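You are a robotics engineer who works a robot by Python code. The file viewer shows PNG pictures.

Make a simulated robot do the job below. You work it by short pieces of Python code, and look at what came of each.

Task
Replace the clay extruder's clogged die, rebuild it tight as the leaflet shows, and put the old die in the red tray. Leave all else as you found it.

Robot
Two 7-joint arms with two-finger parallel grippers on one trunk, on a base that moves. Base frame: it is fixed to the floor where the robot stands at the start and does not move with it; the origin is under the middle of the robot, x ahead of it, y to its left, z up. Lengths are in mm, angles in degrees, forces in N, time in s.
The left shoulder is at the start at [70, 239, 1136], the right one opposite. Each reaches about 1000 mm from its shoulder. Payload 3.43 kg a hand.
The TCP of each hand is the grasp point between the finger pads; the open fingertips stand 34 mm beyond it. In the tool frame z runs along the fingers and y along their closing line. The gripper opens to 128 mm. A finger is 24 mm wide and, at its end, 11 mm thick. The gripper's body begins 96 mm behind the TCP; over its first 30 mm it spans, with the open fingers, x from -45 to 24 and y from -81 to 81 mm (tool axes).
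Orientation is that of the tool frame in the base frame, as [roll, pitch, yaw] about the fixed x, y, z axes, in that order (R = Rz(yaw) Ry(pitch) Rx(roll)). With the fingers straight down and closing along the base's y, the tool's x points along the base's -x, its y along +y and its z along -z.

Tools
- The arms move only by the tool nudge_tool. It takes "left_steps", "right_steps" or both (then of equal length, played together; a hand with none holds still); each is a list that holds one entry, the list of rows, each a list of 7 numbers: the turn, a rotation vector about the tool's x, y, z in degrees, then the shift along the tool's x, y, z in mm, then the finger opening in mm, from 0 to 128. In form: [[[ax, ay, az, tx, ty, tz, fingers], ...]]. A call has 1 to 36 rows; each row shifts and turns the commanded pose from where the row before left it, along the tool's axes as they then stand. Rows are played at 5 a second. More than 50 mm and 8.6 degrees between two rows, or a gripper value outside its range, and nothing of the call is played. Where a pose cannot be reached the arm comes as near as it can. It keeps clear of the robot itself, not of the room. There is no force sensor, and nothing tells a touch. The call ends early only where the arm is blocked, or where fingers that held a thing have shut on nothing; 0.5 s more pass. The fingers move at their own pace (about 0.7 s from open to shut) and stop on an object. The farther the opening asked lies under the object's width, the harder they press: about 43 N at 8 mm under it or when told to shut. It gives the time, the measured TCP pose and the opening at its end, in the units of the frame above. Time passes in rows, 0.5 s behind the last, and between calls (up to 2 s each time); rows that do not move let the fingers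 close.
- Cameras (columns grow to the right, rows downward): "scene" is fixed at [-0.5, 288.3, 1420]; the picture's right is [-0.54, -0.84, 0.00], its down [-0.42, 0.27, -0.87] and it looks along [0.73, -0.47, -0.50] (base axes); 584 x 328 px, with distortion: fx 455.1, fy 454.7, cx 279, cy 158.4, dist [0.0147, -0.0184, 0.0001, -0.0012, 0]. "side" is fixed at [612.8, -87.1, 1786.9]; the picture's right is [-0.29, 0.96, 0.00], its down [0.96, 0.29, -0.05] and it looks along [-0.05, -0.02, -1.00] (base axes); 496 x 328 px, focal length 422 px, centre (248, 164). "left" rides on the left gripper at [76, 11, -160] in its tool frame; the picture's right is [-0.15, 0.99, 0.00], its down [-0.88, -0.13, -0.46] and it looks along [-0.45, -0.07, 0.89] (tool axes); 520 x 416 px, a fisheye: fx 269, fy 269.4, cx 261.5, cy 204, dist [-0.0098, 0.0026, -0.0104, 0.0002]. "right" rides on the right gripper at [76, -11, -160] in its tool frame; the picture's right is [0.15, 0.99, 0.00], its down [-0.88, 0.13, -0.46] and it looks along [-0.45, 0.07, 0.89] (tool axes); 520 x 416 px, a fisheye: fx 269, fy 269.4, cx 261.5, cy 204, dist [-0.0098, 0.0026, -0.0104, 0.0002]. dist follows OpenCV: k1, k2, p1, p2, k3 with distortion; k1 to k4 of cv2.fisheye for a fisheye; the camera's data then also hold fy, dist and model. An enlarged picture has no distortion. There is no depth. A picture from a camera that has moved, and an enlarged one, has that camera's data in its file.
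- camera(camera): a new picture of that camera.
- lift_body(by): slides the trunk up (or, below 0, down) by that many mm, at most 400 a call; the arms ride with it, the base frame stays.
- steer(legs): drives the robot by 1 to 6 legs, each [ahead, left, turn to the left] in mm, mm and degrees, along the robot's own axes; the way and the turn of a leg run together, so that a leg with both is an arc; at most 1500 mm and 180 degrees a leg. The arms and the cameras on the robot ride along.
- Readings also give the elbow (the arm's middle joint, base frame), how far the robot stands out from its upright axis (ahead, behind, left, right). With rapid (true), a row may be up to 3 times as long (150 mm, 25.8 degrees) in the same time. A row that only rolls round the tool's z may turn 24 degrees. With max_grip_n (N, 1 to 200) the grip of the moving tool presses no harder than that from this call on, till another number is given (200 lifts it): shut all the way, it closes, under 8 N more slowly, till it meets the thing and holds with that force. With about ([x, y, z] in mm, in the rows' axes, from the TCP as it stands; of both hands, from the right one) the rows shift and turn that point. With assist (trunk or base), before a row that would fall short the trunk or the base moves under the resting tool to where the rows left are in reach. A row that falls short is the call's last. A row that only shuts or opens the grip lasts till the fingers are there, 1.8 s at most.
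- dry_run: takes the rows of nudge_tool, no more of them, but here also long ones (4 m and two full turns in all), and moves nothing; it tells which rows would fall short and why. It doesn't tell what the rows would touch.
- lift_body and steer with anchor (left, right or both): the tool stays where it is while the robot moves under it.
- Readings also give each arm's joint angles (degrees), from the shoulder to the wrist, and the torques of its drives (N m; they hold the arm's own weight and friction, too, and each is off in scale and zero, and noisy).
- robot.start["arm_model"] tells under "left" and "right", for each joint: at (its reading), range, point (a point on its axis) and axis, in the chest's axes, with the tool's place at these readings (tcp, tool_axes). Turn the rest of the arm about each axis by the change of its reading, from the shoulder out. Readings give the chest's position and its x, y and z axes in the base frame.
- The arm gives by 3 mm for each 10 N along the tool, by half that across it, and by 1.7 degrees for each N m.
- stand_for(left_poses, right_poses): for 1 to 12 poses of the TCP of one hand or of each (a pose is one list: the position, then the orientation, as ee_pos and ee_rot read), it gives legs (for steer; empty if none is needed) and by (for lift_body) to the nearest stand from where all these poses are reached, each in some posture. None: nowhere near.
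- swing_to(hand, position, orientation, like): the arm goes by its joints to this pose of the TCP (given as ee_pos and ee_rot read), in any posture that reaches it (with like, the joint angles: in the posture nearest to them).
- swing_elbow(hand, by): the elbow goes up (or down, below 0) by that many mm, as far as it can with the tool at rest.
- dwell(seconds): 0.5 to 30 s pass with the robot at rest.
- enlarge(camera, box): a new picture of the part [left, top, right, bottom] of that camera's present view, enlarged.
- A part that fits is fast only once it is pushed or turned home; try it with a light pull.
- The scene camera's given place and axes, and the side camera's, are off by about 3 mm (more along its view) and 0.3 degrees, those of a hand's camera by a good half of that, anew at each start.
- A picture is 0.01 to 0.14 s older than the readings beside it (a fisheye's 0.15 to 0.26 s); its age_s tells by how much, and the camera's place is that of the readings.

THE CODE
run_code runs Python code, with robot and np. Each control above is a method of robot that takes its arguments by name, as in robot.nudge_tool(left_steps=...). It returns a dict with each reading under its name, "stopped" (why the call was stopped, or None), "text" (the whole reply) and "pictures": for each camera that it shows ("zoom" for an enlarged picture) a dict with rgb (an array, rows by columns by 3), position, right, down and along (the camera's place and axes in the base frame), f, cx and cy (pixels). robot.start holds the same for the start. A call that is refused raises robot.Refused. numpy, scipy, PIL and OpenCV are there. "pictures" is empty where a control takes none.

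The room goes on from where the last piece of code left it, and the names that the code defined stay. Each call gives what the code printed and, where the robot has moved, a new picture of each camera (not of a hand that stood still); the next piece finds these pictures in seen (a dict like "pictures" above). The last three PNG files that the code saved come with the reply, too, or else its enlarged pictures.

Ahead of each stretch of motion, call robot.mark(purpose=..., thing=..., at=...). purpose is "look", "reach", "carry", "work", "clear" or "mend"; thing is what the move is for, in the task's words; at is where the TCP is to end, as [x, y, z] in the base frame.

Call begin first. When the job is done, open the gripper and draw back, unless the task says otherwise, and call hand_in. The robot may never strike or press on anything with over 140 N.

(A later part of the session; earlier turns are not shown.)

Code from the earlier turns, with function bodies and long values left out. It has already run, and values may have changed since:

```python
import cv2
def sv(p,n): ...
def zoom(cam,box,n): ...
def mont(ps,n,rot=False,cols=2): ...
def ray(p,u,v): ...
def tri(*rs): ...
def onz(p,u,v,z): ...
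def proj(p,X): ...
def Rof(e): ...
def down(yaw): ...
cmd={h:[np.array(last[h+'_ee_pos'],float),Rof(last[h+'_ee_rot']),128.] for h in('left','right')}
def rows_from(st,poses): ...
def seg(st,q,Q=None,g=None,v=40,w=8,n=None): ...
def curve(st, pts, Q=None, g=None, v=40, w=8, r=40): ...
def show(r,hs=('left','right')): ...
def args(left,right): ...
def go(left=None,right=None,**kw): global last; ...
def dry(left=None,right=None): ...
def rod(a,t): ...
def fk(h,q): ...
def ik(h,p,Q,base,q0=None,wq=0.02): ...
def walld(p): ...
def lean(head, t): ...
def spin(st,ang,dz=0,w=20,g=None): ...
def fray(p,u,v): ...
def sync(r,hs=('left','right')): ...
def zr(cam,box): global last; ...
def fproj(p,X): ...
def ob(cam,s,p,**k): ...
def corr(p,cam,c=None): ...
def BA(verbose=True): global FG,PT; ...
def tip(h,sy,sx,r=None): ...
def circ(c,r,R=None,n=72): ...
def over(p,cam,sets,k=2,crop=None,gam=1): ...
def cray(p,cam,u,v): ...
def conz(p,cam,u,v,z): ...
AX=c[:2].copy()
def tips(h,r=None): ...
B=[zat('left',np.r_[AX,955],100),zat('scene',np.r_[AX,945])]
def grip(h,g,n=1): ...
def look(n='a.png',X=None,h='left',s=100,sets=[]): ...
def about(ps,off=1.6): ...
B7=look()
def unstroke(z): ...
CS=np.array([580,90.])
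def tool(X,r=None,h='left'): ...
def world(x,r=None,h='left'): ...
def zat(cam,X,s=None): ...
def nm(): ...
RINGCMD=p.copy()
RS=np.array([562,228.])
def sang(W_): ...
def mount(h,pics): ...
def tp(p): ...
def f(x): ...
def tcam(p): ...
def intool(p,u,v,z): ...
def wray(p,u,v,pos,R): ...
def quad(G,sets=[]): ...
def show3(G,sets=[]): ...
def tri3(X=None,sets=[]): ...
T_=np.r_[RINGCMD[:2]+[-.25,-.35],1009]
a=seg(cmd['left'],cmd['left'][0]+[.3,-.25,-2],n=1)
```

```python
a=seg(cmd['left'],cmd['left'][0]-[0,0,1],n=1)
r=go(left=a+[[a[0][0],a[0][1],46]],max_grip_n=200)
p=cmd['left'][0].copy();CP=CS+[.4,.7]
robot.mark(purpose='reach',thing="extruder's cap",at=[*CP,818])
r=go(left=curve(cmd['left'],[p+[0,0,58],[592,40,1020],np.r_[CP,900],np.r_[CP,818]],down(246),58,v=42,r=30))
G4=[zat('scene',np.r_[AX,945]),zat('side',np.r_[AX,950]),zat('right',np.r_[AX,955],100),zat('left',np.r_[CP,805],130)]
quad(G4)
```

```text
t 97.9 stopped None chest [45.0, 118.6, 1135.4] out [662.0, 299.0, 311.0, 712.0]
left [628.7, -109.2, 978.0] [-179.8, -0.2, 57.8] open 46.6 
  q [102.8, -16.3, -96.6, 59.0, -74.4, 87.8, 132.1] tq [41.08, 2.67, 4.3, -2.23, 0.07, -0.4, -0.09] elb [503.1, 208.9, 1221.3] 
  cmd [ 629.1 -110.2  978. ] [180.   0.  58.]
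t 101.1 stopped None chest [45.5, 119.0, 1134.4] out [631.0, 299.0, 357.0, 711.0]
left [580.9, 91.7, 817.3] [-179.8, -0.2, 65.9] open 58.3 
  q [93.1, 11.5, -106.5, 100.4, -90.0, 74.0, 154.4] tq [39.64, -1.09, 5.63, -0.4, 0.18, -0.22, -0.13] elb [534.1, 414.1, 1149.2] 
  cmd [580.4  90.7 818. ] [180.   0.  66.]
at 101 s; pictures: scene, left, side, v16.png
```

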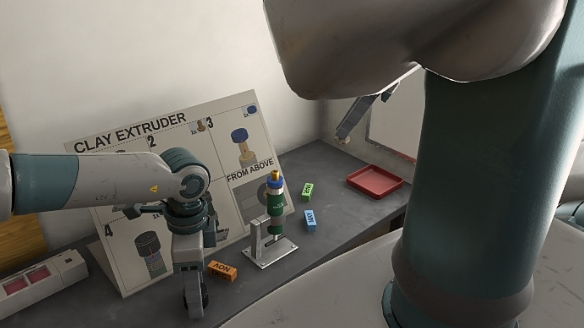

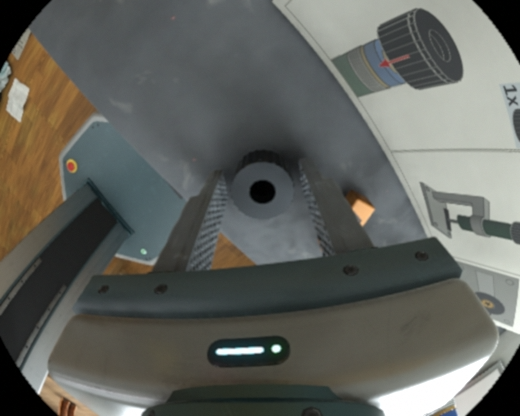

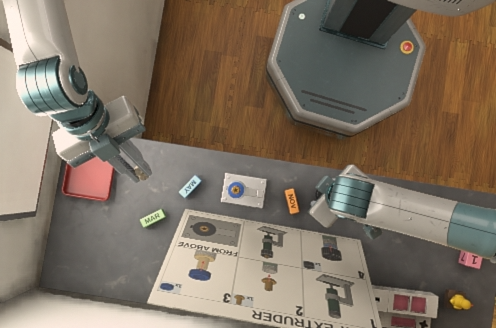

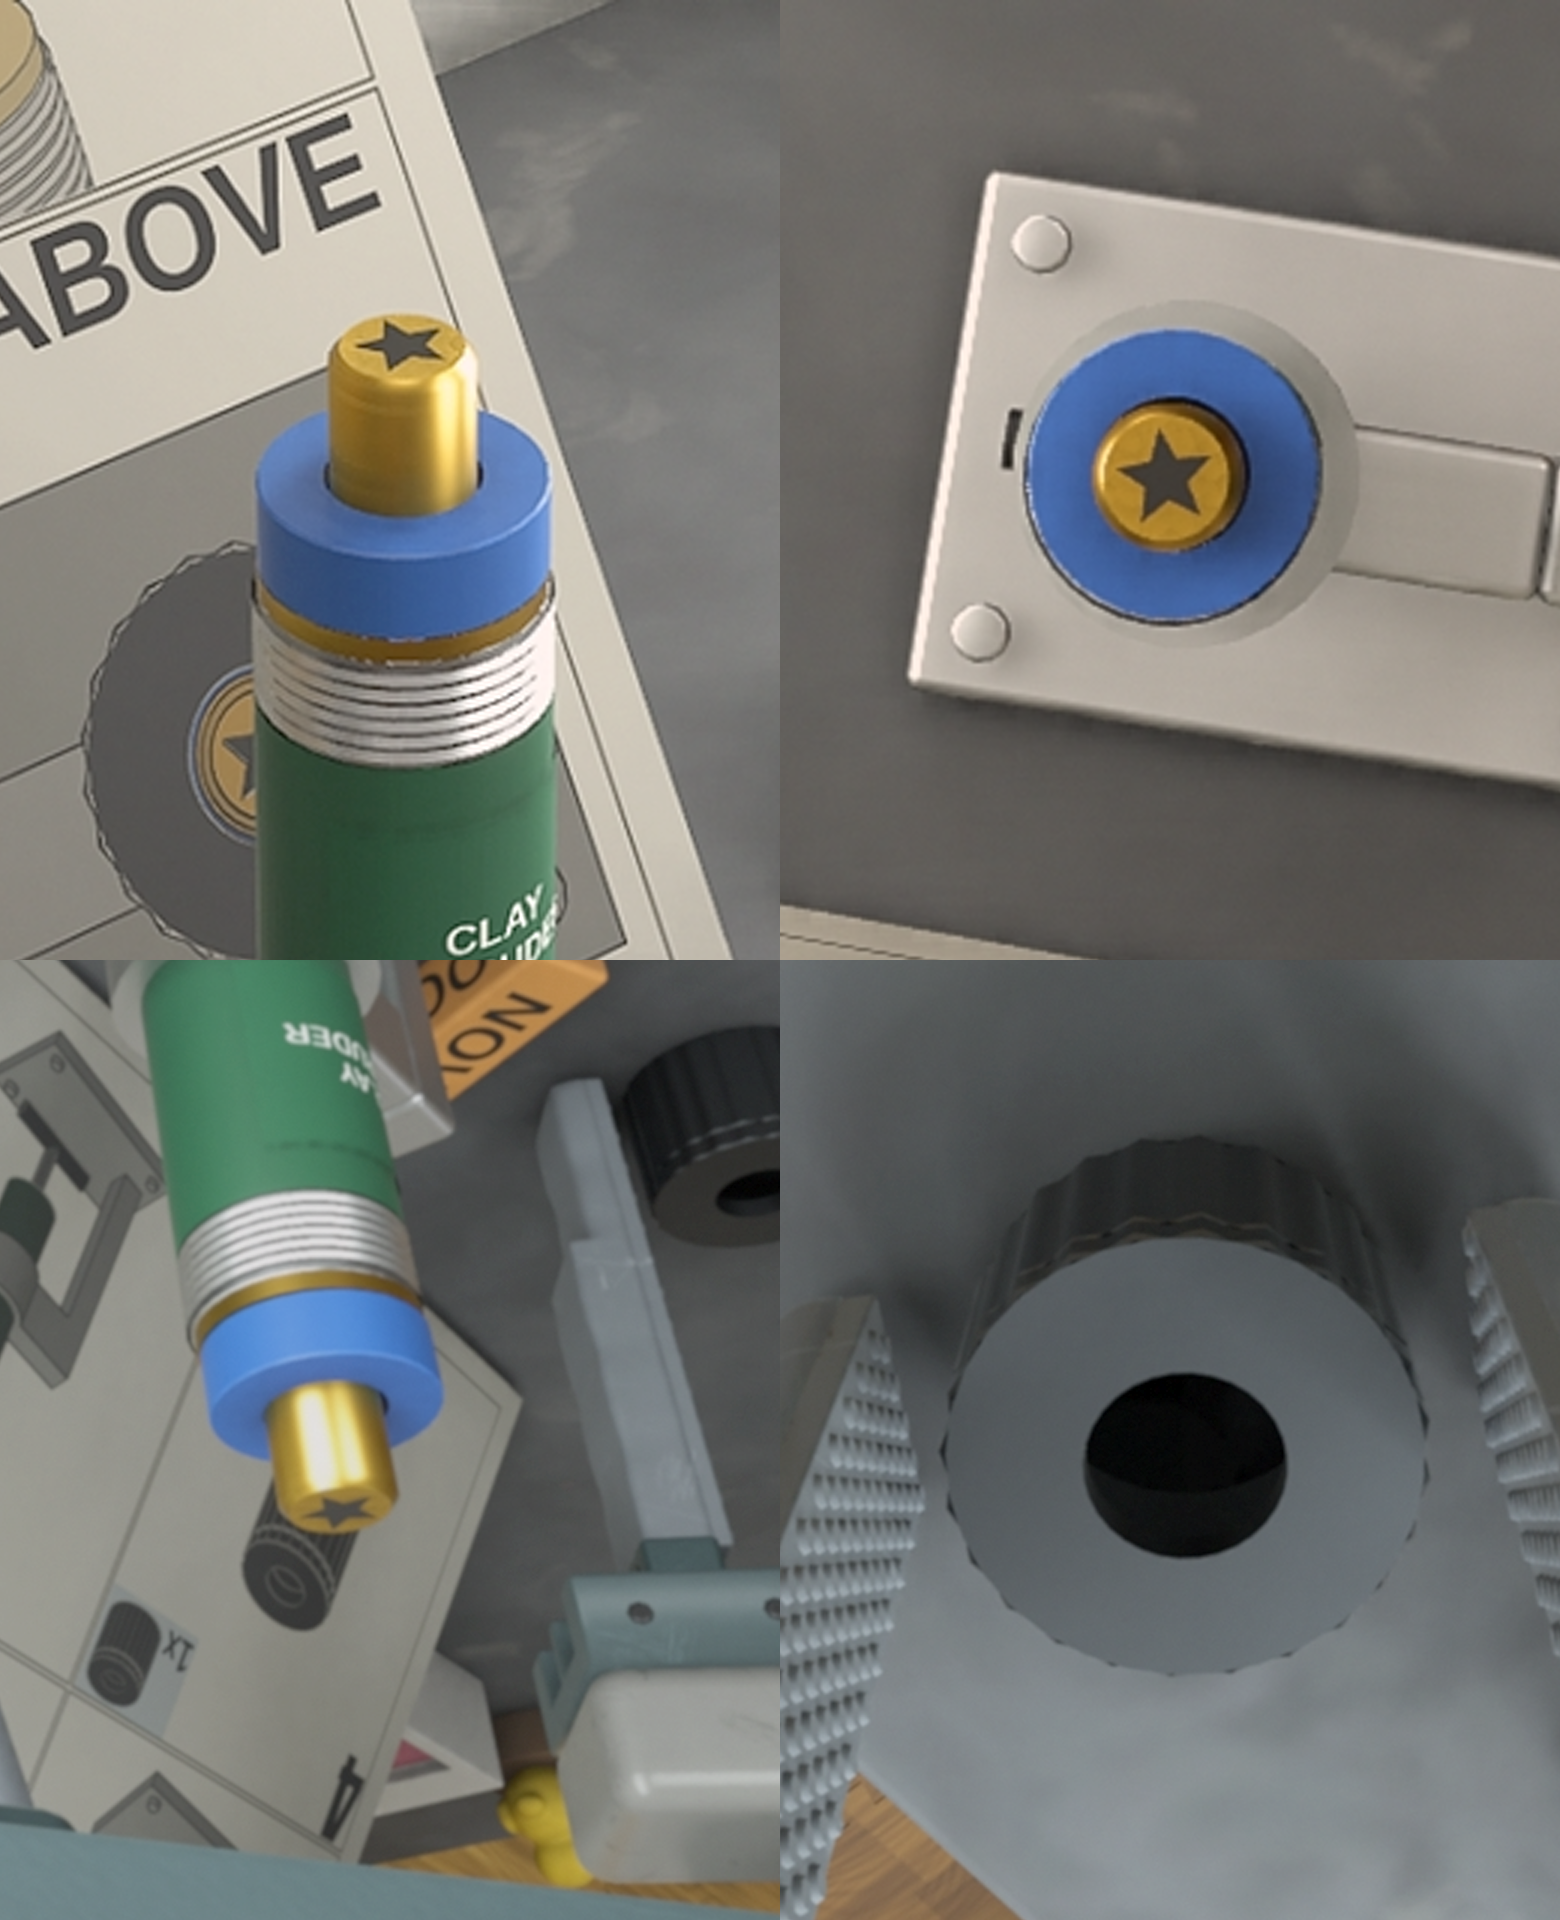

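```python
print('cap in tool',intool(G4[3],(1186-780)/2+60,(1463-960)/2+20,7.3),'ref B7',intool(B7[0],521/2+20,548/2+20,7.5))
r=go(left=grip('left',0))
AXC=np.array([629.1,-110.3])
robot.mark(purpose='carry',thing="extruder's cap onto the barrel",at=[*AXC,975])
r=go(left=curve(cmd['left'],[np.r_[CP,905],[596,40,1030],np.r_[AXC,1045],np.r_[AXC,994]],down(266),v=40,r=32))
def tri4(z=950):
    X=np.r_[AX,z]
    G=[zat('left',X+[0,0,15],110),zat('scene',X),zat('right',X)]
    mont([over(G[0],'left',[],2,[100,20,420,500],gam=.7),over(G[1],'scene',[],4,[215,40,375,280],gam=.7),over(G[2],'right',[],2,[100,20,420,500],gam=.7)],nm(),cols=3);return G
H7=tri4(958)
```

```text
cap in tool [1.  0.  7.3] ref B7 [0.9 0.1 7.5]
t 102.1 stopped None chest [45.6, 119.0, 1134.4] out [632.0, 299.0, 357.0, 711.0]
left [580.9, 92.0, 817.2] [-179.8, -0.2, 65.9] open 41.9 
  q [93.1, 11.4, -106.4, 100.4, -90.0, 74.1, 154.5] tq [40.12, -1.0, 5.76, -0.08, 0.05, -0.37, -0.11] elb [534.1, 414.1, 1149.2] 
  cmd [580.4  90.7 818. ] [180.   0.  66.]
t 105.4 stopped None chest [44.1, 117.4, 1133.4] out [656.0, 299.0, 311.0, 712.0]
left [628.5, -110.9, 994.1] [-179.8, -0.3, 85.9] open 41.9 
  q [105.4, -16.7, -97.7, 58.0, -71.3, 87.8, 159.2] tq [39.95, 3.66, 3.96, -3.05, 0.02, -0.36, -0.09] elb [499.7, 205.0, 1233.3] 
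  cmd [ 629.1 -110.3  994. ] [180.   0.  86.]
at 105 s; pictures: scene, left, side, v17.png
```

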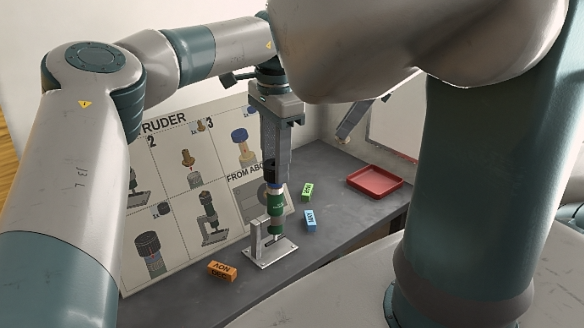

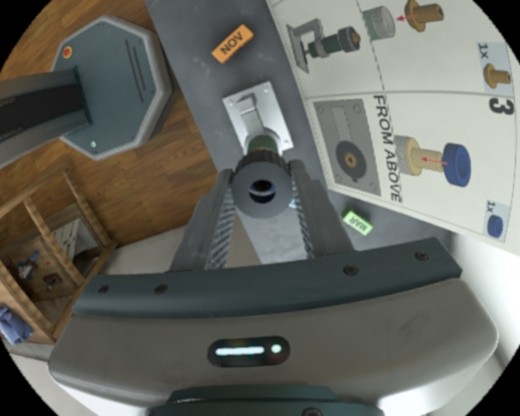

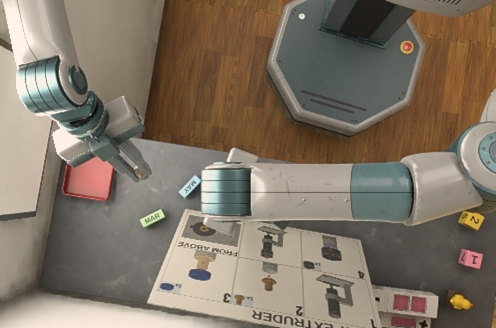

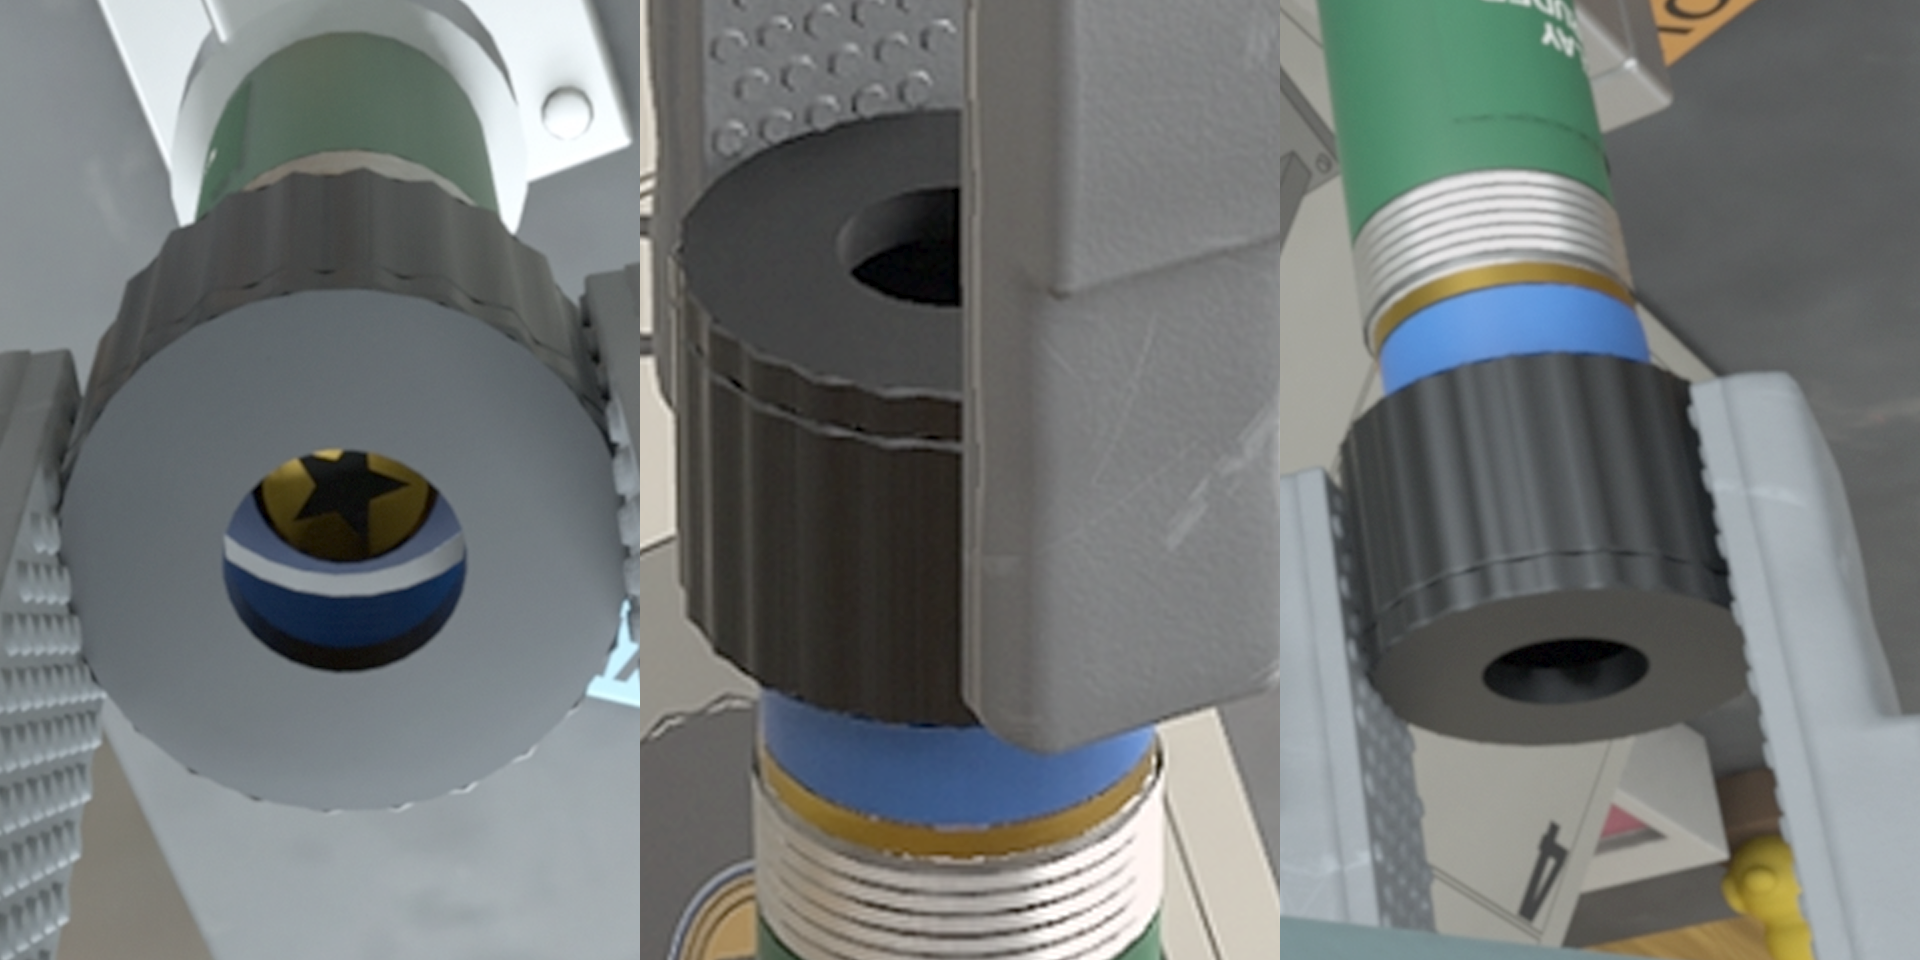

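```python
AXC=AXC+[-.15,-.25]
r=go(left=seg(cmd['left'],np.r_[AXC,987],n=3))
if r['left_joint torques'][0]>37.5: r=go(left=seg(cmd['left'],np.r_[AXC,973.0],n=6))
H8=tri4(945)
```

```text
t 106.3 stopped None chest [44.1, 117.7, 1133.4] out [656.0, 299.0, 311.0, 712.0]
left [629.1, -110.5, 987.4] [-179.8, -0.3, 86.0] open 41.9 
  q [104.8, -16.7, -98.1, 58.2, -71.6, 87.3, 159.4] tq [39.95, 3.07, 4.17, -3.05, 0.06, -0.37, -0.09] elb [501.0, 205.9, 1232.1] 
  cmd [ 629.  -110.5  987. ] [180.   0.  86.]
t 107.7 stopped None chest [43.6, 117.3, 1132.9] out [655.0, 299.0, 311.0, 712.0]
left [629.1, -110.5, 978.0] [-179.9, -0.2, 85.9] open 41.9 
  q [104.1, -16.6, -98.6, 58.8, -72.1, 86.4, 159.7] tq [34.09, 2.12, 2.37, -3.04, -0.27, -0.55, -0.15] elb [498.5, 207.6, 1227.9] 
  cmd [ 629.  -110.5  973. ] [180.   0.  86.]
at 108 s; pictures: scene, left, side, v18.png
```

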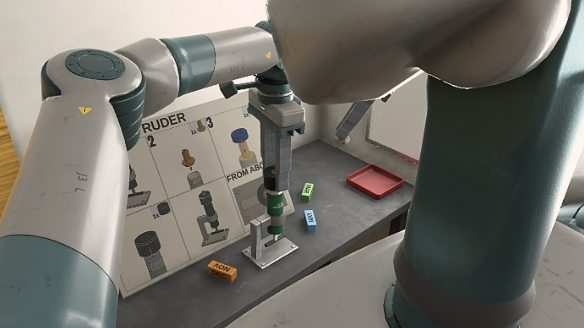

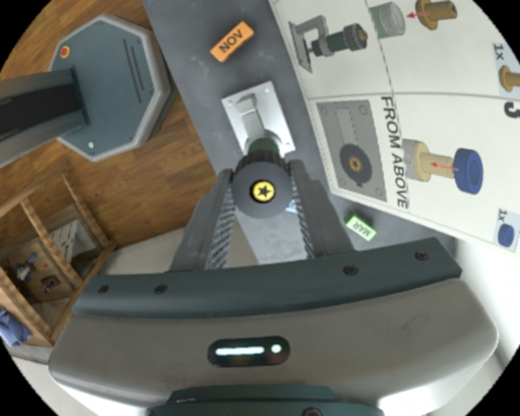

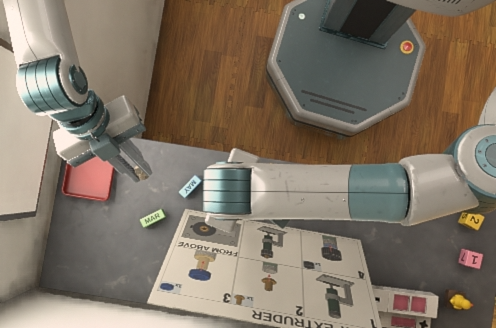

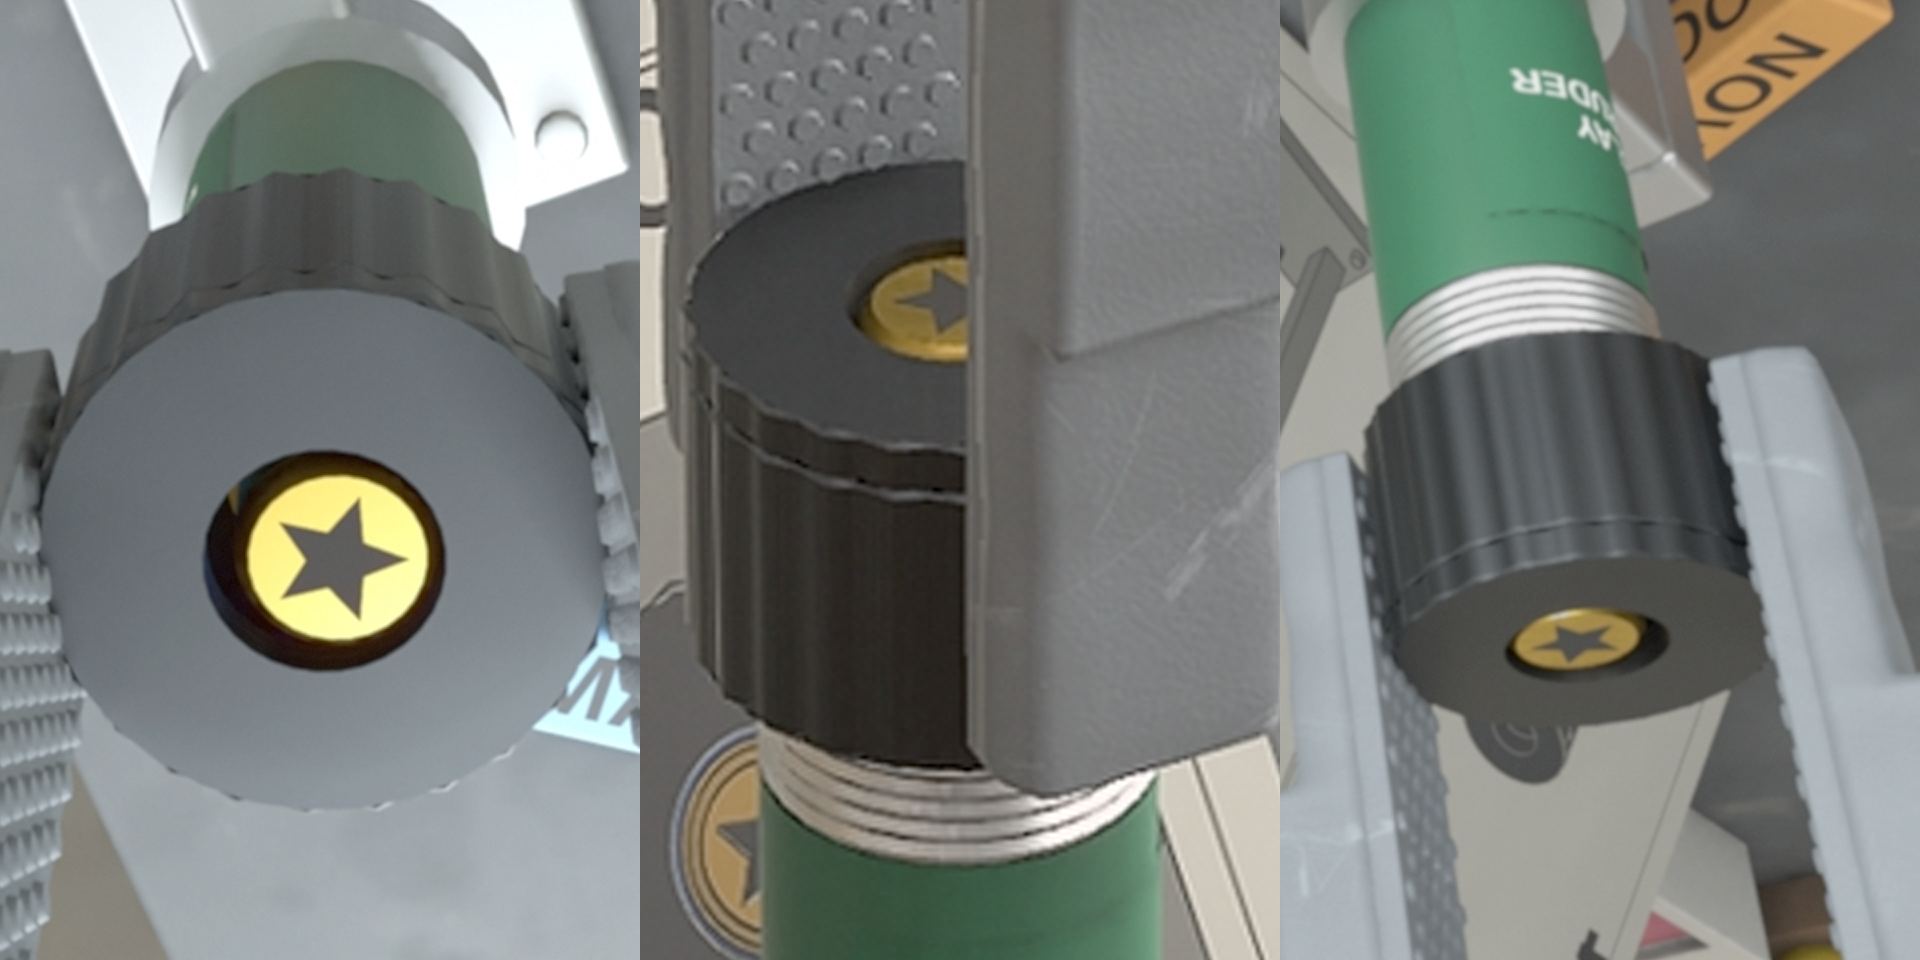

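```python
AXC=AXC+[1.0,0]
a=seg(cmd['left'],np.r_[AXC,977],n=2)
r=go(left=a+seg(a[-1],np.r_[AXC,973],n=2))
H9=tri4(945)
```

```text
t 108.9 stopped None chest [44.0, 117.9, 1133.7] out [657.0, 299.0, 311.0, 712.0]
left [630.3, -110.5, 974.0] [-179.7, -0.2, 85.9] open 41.9 
  q [103.8, -16.6, -98.7, 58.7, -72.2, 86.2, 159.6] tq [39.85, 3.9, 3.97, -3.38, -0.11, 0.01, -0.14] elb [503.6, 207.5, 1223.9] 
  cmd [ 630.  -110.5  973. ] [180.   0.  86.]
at 109 s; pictures: scene, left, side, v19.png
```

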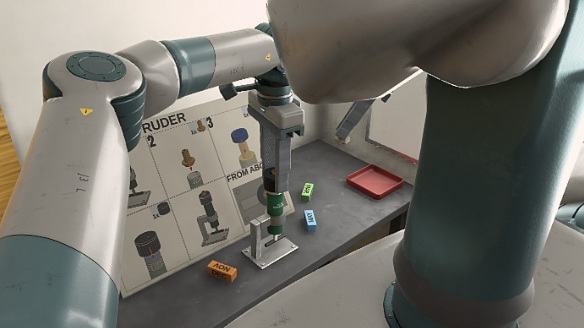

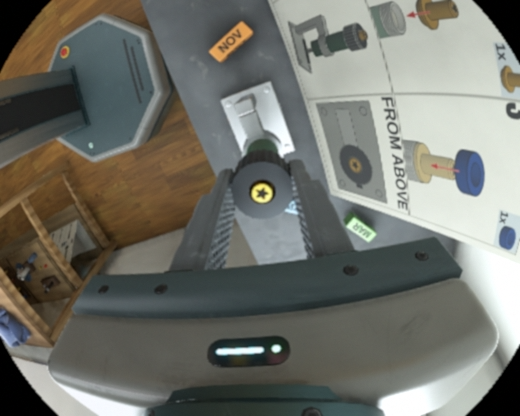

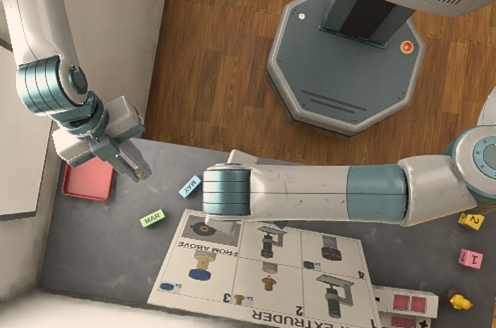

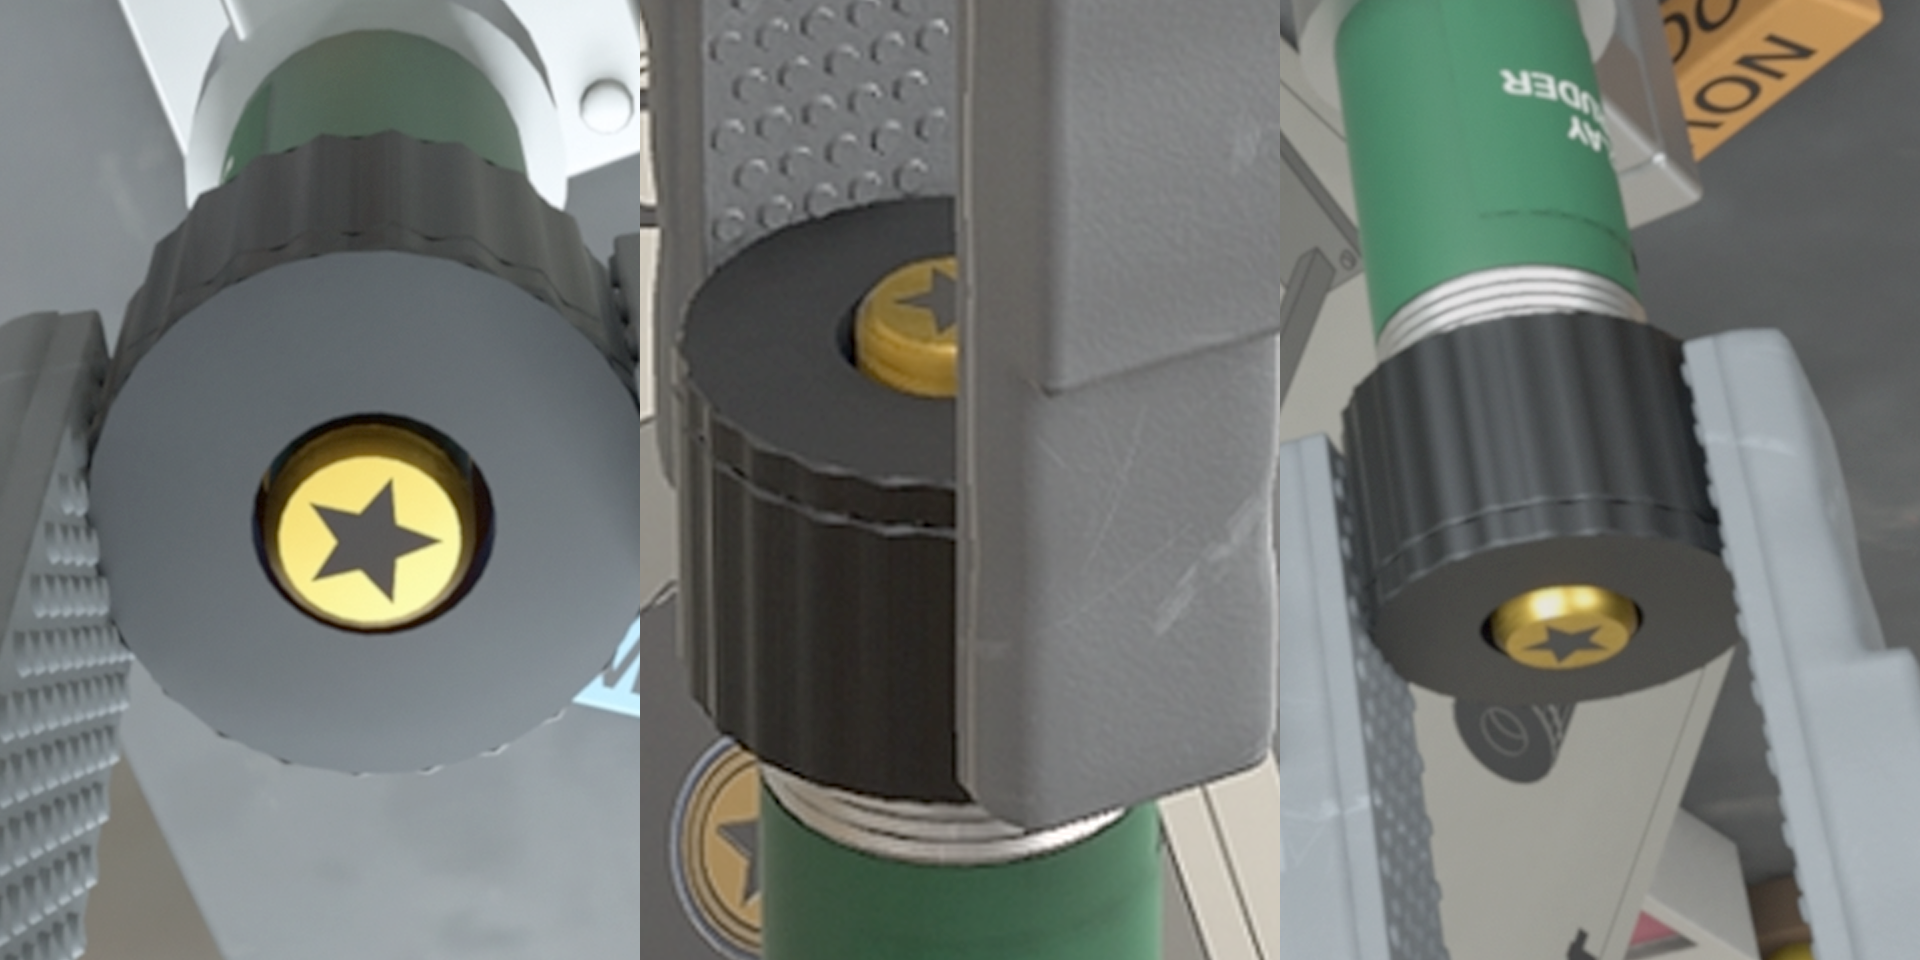

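```python
AXC=np.array([629.4,-110.4])
robot.mark(purpose='work',thing="screw the extruder's cap tight",at=[*AXC,966])
a=seg(cmd['left'],np.r_[AXC,971.8],n=1)
r=go(left=a+spin(a[-1],-321,-1.9,w=23))
def cmp(n=None):
    s=zat('scene',np.r_[AX,945]);rr=zat('right',np.r_[AX,945])
    ims=[over(x,'scene',[],4,[215,50,375,290],gam=.7) for x in (B[1],s)]
    for im in ims:
        for kk in range(0,9,2): cv2.line(im['rgb'],(200,int(442-kk*10.4)),(260,int(442-kk*10.4)),(255,0,0),1)
    mont(ims+[over(rr,'right',[],2,[100,20,420,500],gam=.7)],nm(),cols=3);return s,rr
K1=cmp()
```

```text
t 112.6 stopped None chest [43.7, 117.9, 1133.6] out [658.0, 299.0, 310.0, 712.0]
left [629.6, -109.1, 971.6] [-179.7, -0.1, 125.0] open 41.9 
  q [96.6, -16.2, -86.6, 58.6, -85.4, 94.4, -159.8] tq [38.29, 2.11, 3.66, -0.77, -0.03, 0.51, -0.18] elb [509.7, 209.5, 1181.6] 
  cmd [ 629.4 -110.4  969.9] [180.   0. 125.]
at 113 s; pictures: scene, left, side, v20.png
```

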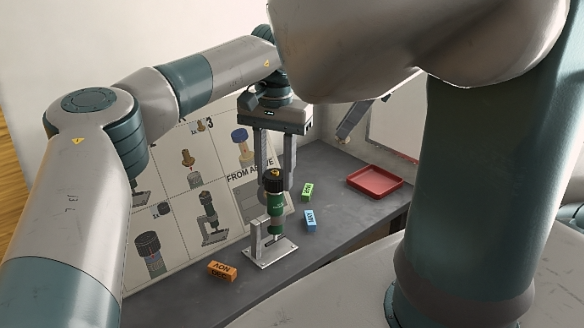

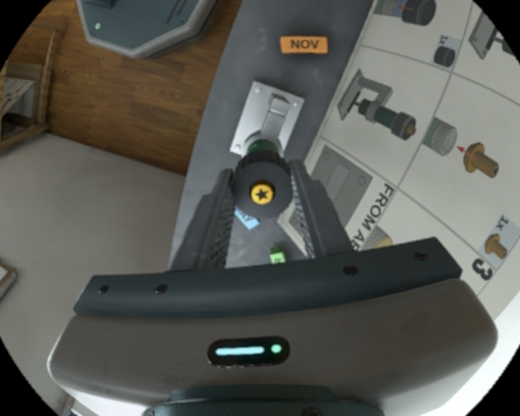

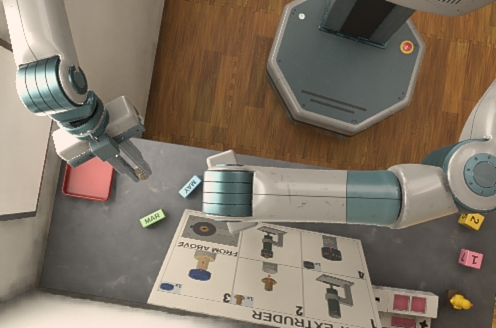

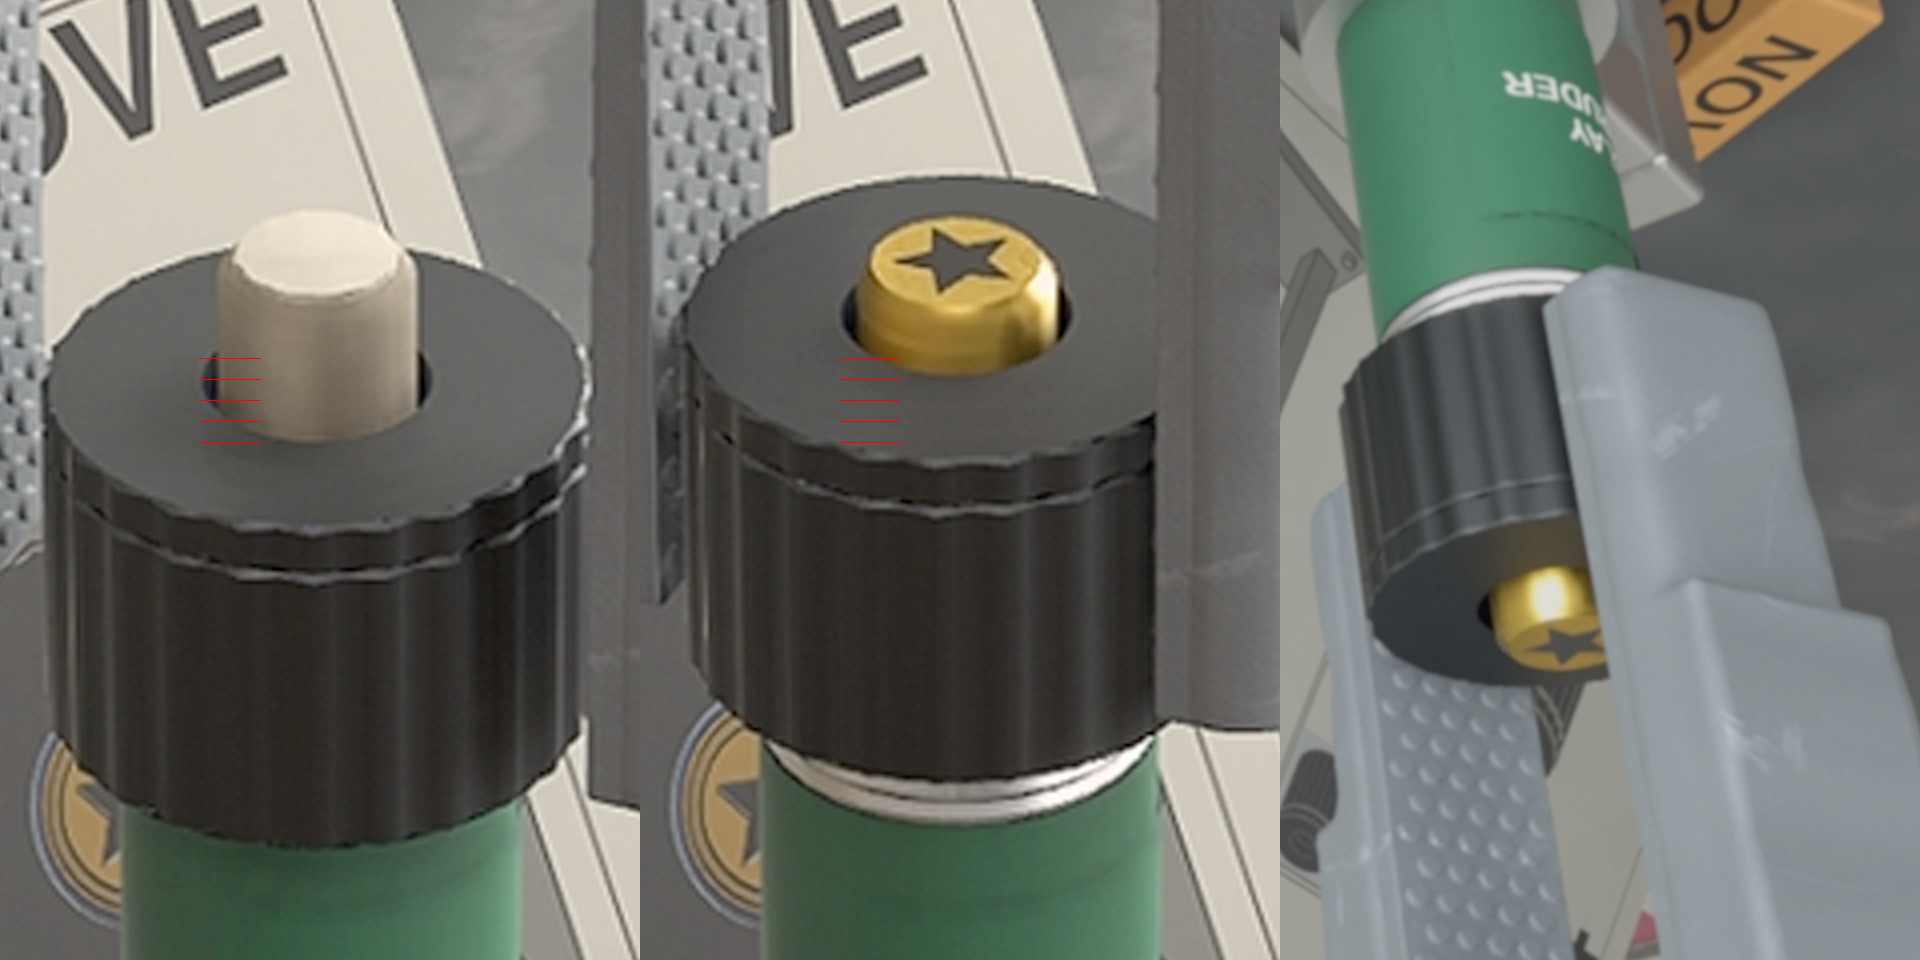

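```python
def stroke(z,back,fwd):
    p=np.r_[AXC,z];R=cmd['left'][1]
    g=[[cmd['left'][0],R,56]]
    s=spin(g[-1],back,z-cmd['left'][0][2],w=23.5)
    g2=[[s[-1][0],s[-1][1],0]]
    return go(left=g+s+g2+spin(g2[-1],-fwd,-fwd*2.16/360-.3,w=23.5))
r=stroke(971.0,324,324)
if not r['stopped']: r=stroke(969.0,324,324)
K2=cmp()
```

```text
t 120.1 stopped None chest [43.9, 118.4, 1133.7] out [657.0, 299.0, 311.0, 712.0]
left [629.9, -110.0, 970.5] [179.9, -0.2, 125.1] open 42.2 
  q [96.5, -16.2, -86.8, 58.9, -85.5, 94.2, -159.5] tq [37.0, -0.62, 4.23, 0.26, 0.57, -0.14, -0.18] elb [509.3, 207.1, 1180.2] 
  cmd [ 629.4 -110.4  968.8] [180.   0. 125.]
t 127.6 stopped None chest [43.8, 118.3, 1133.7] out [657.0, 299.0, 311.0, 712.0]
left [629.2, -109.7, 966.7] [-180.0, -0.2, 124.8] open 43.3 
  q [96.3, -16.1, -87.1, 59.1, -85.5, 94.0, -159.8] tq [37.89, -0.03, 4.15, 0.02, 0.32, -0.02, -0.17] elb [508.0, 210.0, 1180.9] 
  cmd [ 629.4 -110.4  966.8] [180.   0. 125.]
at 128 s; pictures: scene, left, side, v21.png
```

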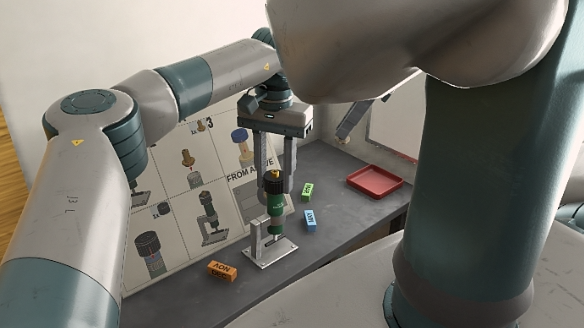

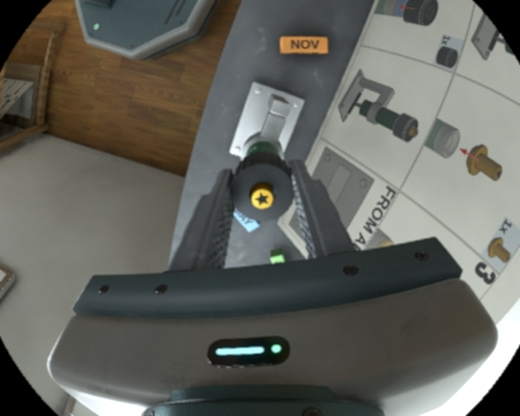

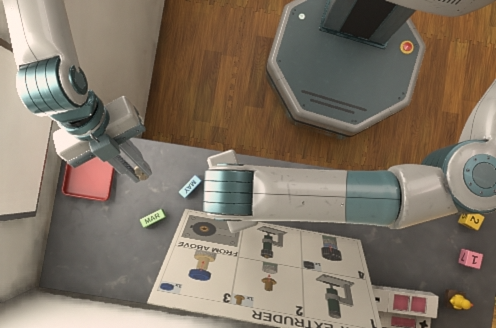

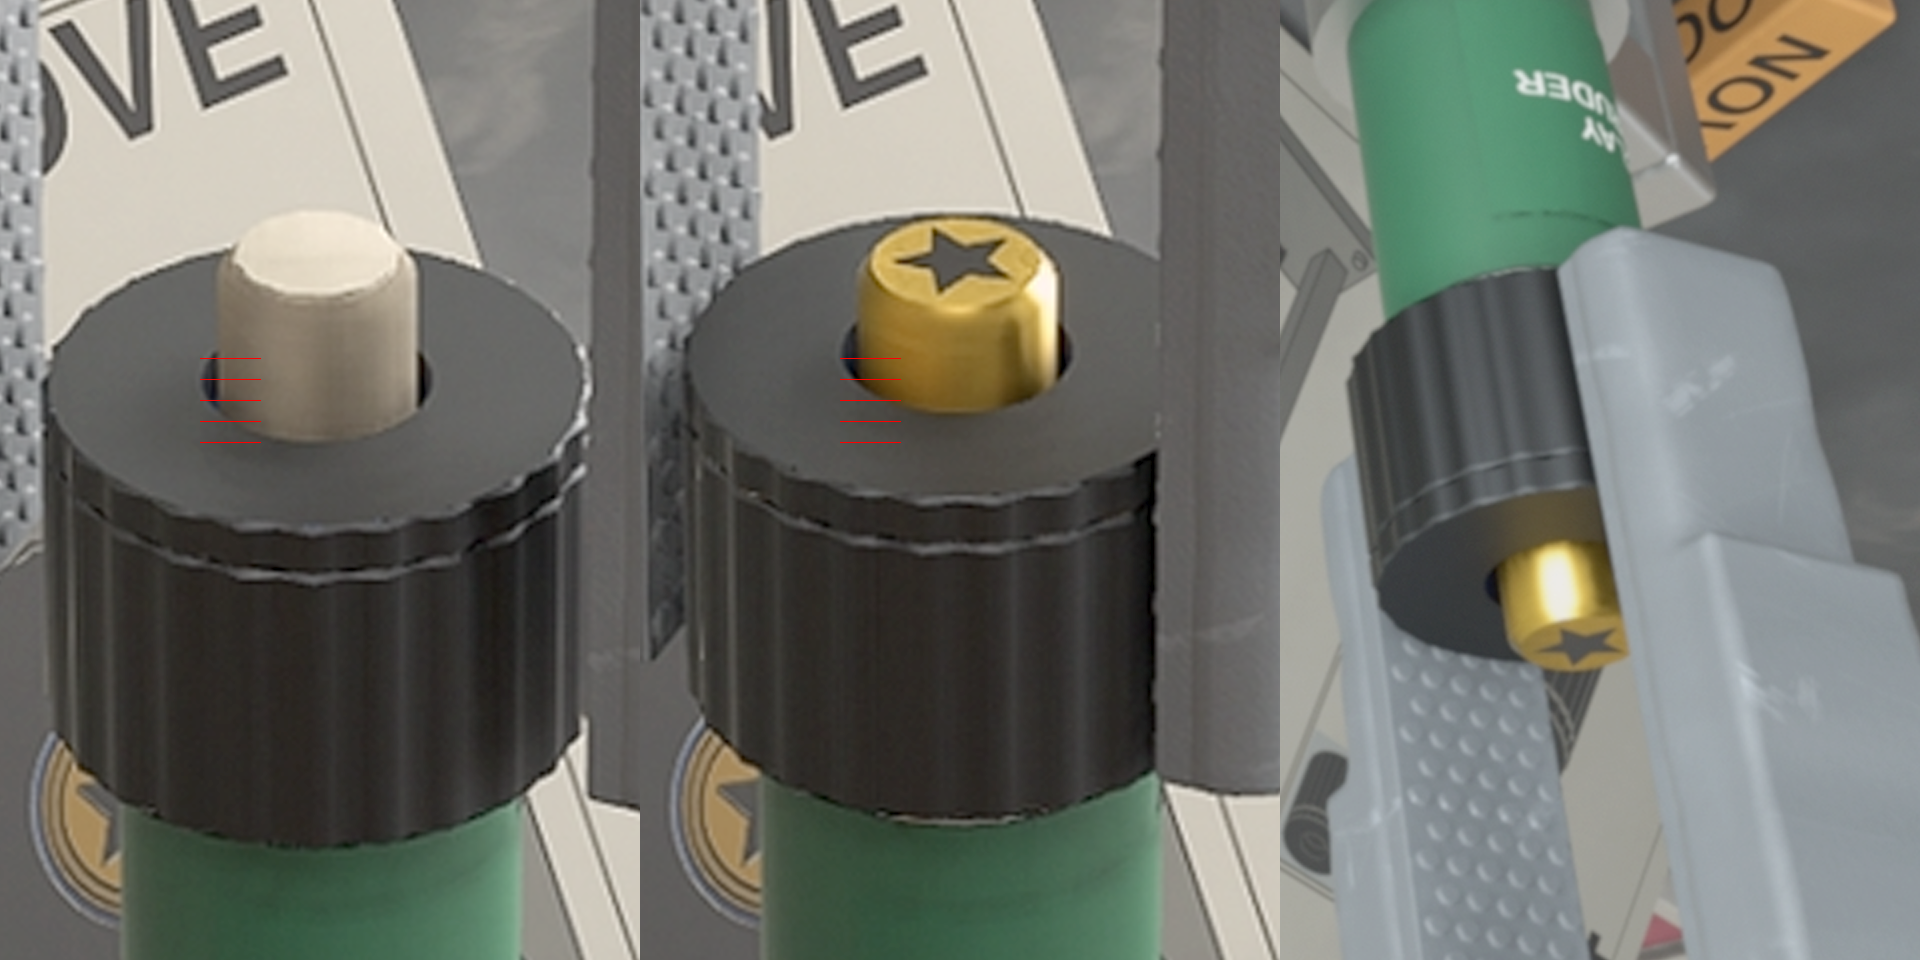

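```python
r=stroke(967.6,324,324)
K3=cmp()
```

```text
t 135.1 stopped None chest [44.9, 118.3, 1135.7] out [657.0, 299.0, 311.0, 712.0]
left [629.5, -110.6, 964.9] [-179.9, -0.1, 125.2] open 43.3 
  q [95.8, -16.1, -87.1, 59.2, -85.9, 93.8, -159.2] tq [39.81, -0.34, 4.69, -0.14, 0.61, -0.23, -0.19] elb [512.0, 207.7, 1178.9] 
  cmd [ 629.4 -110.4  965.4] [180.   0. 125.]
at 135 s; pictures: scene, side, v22.png
```

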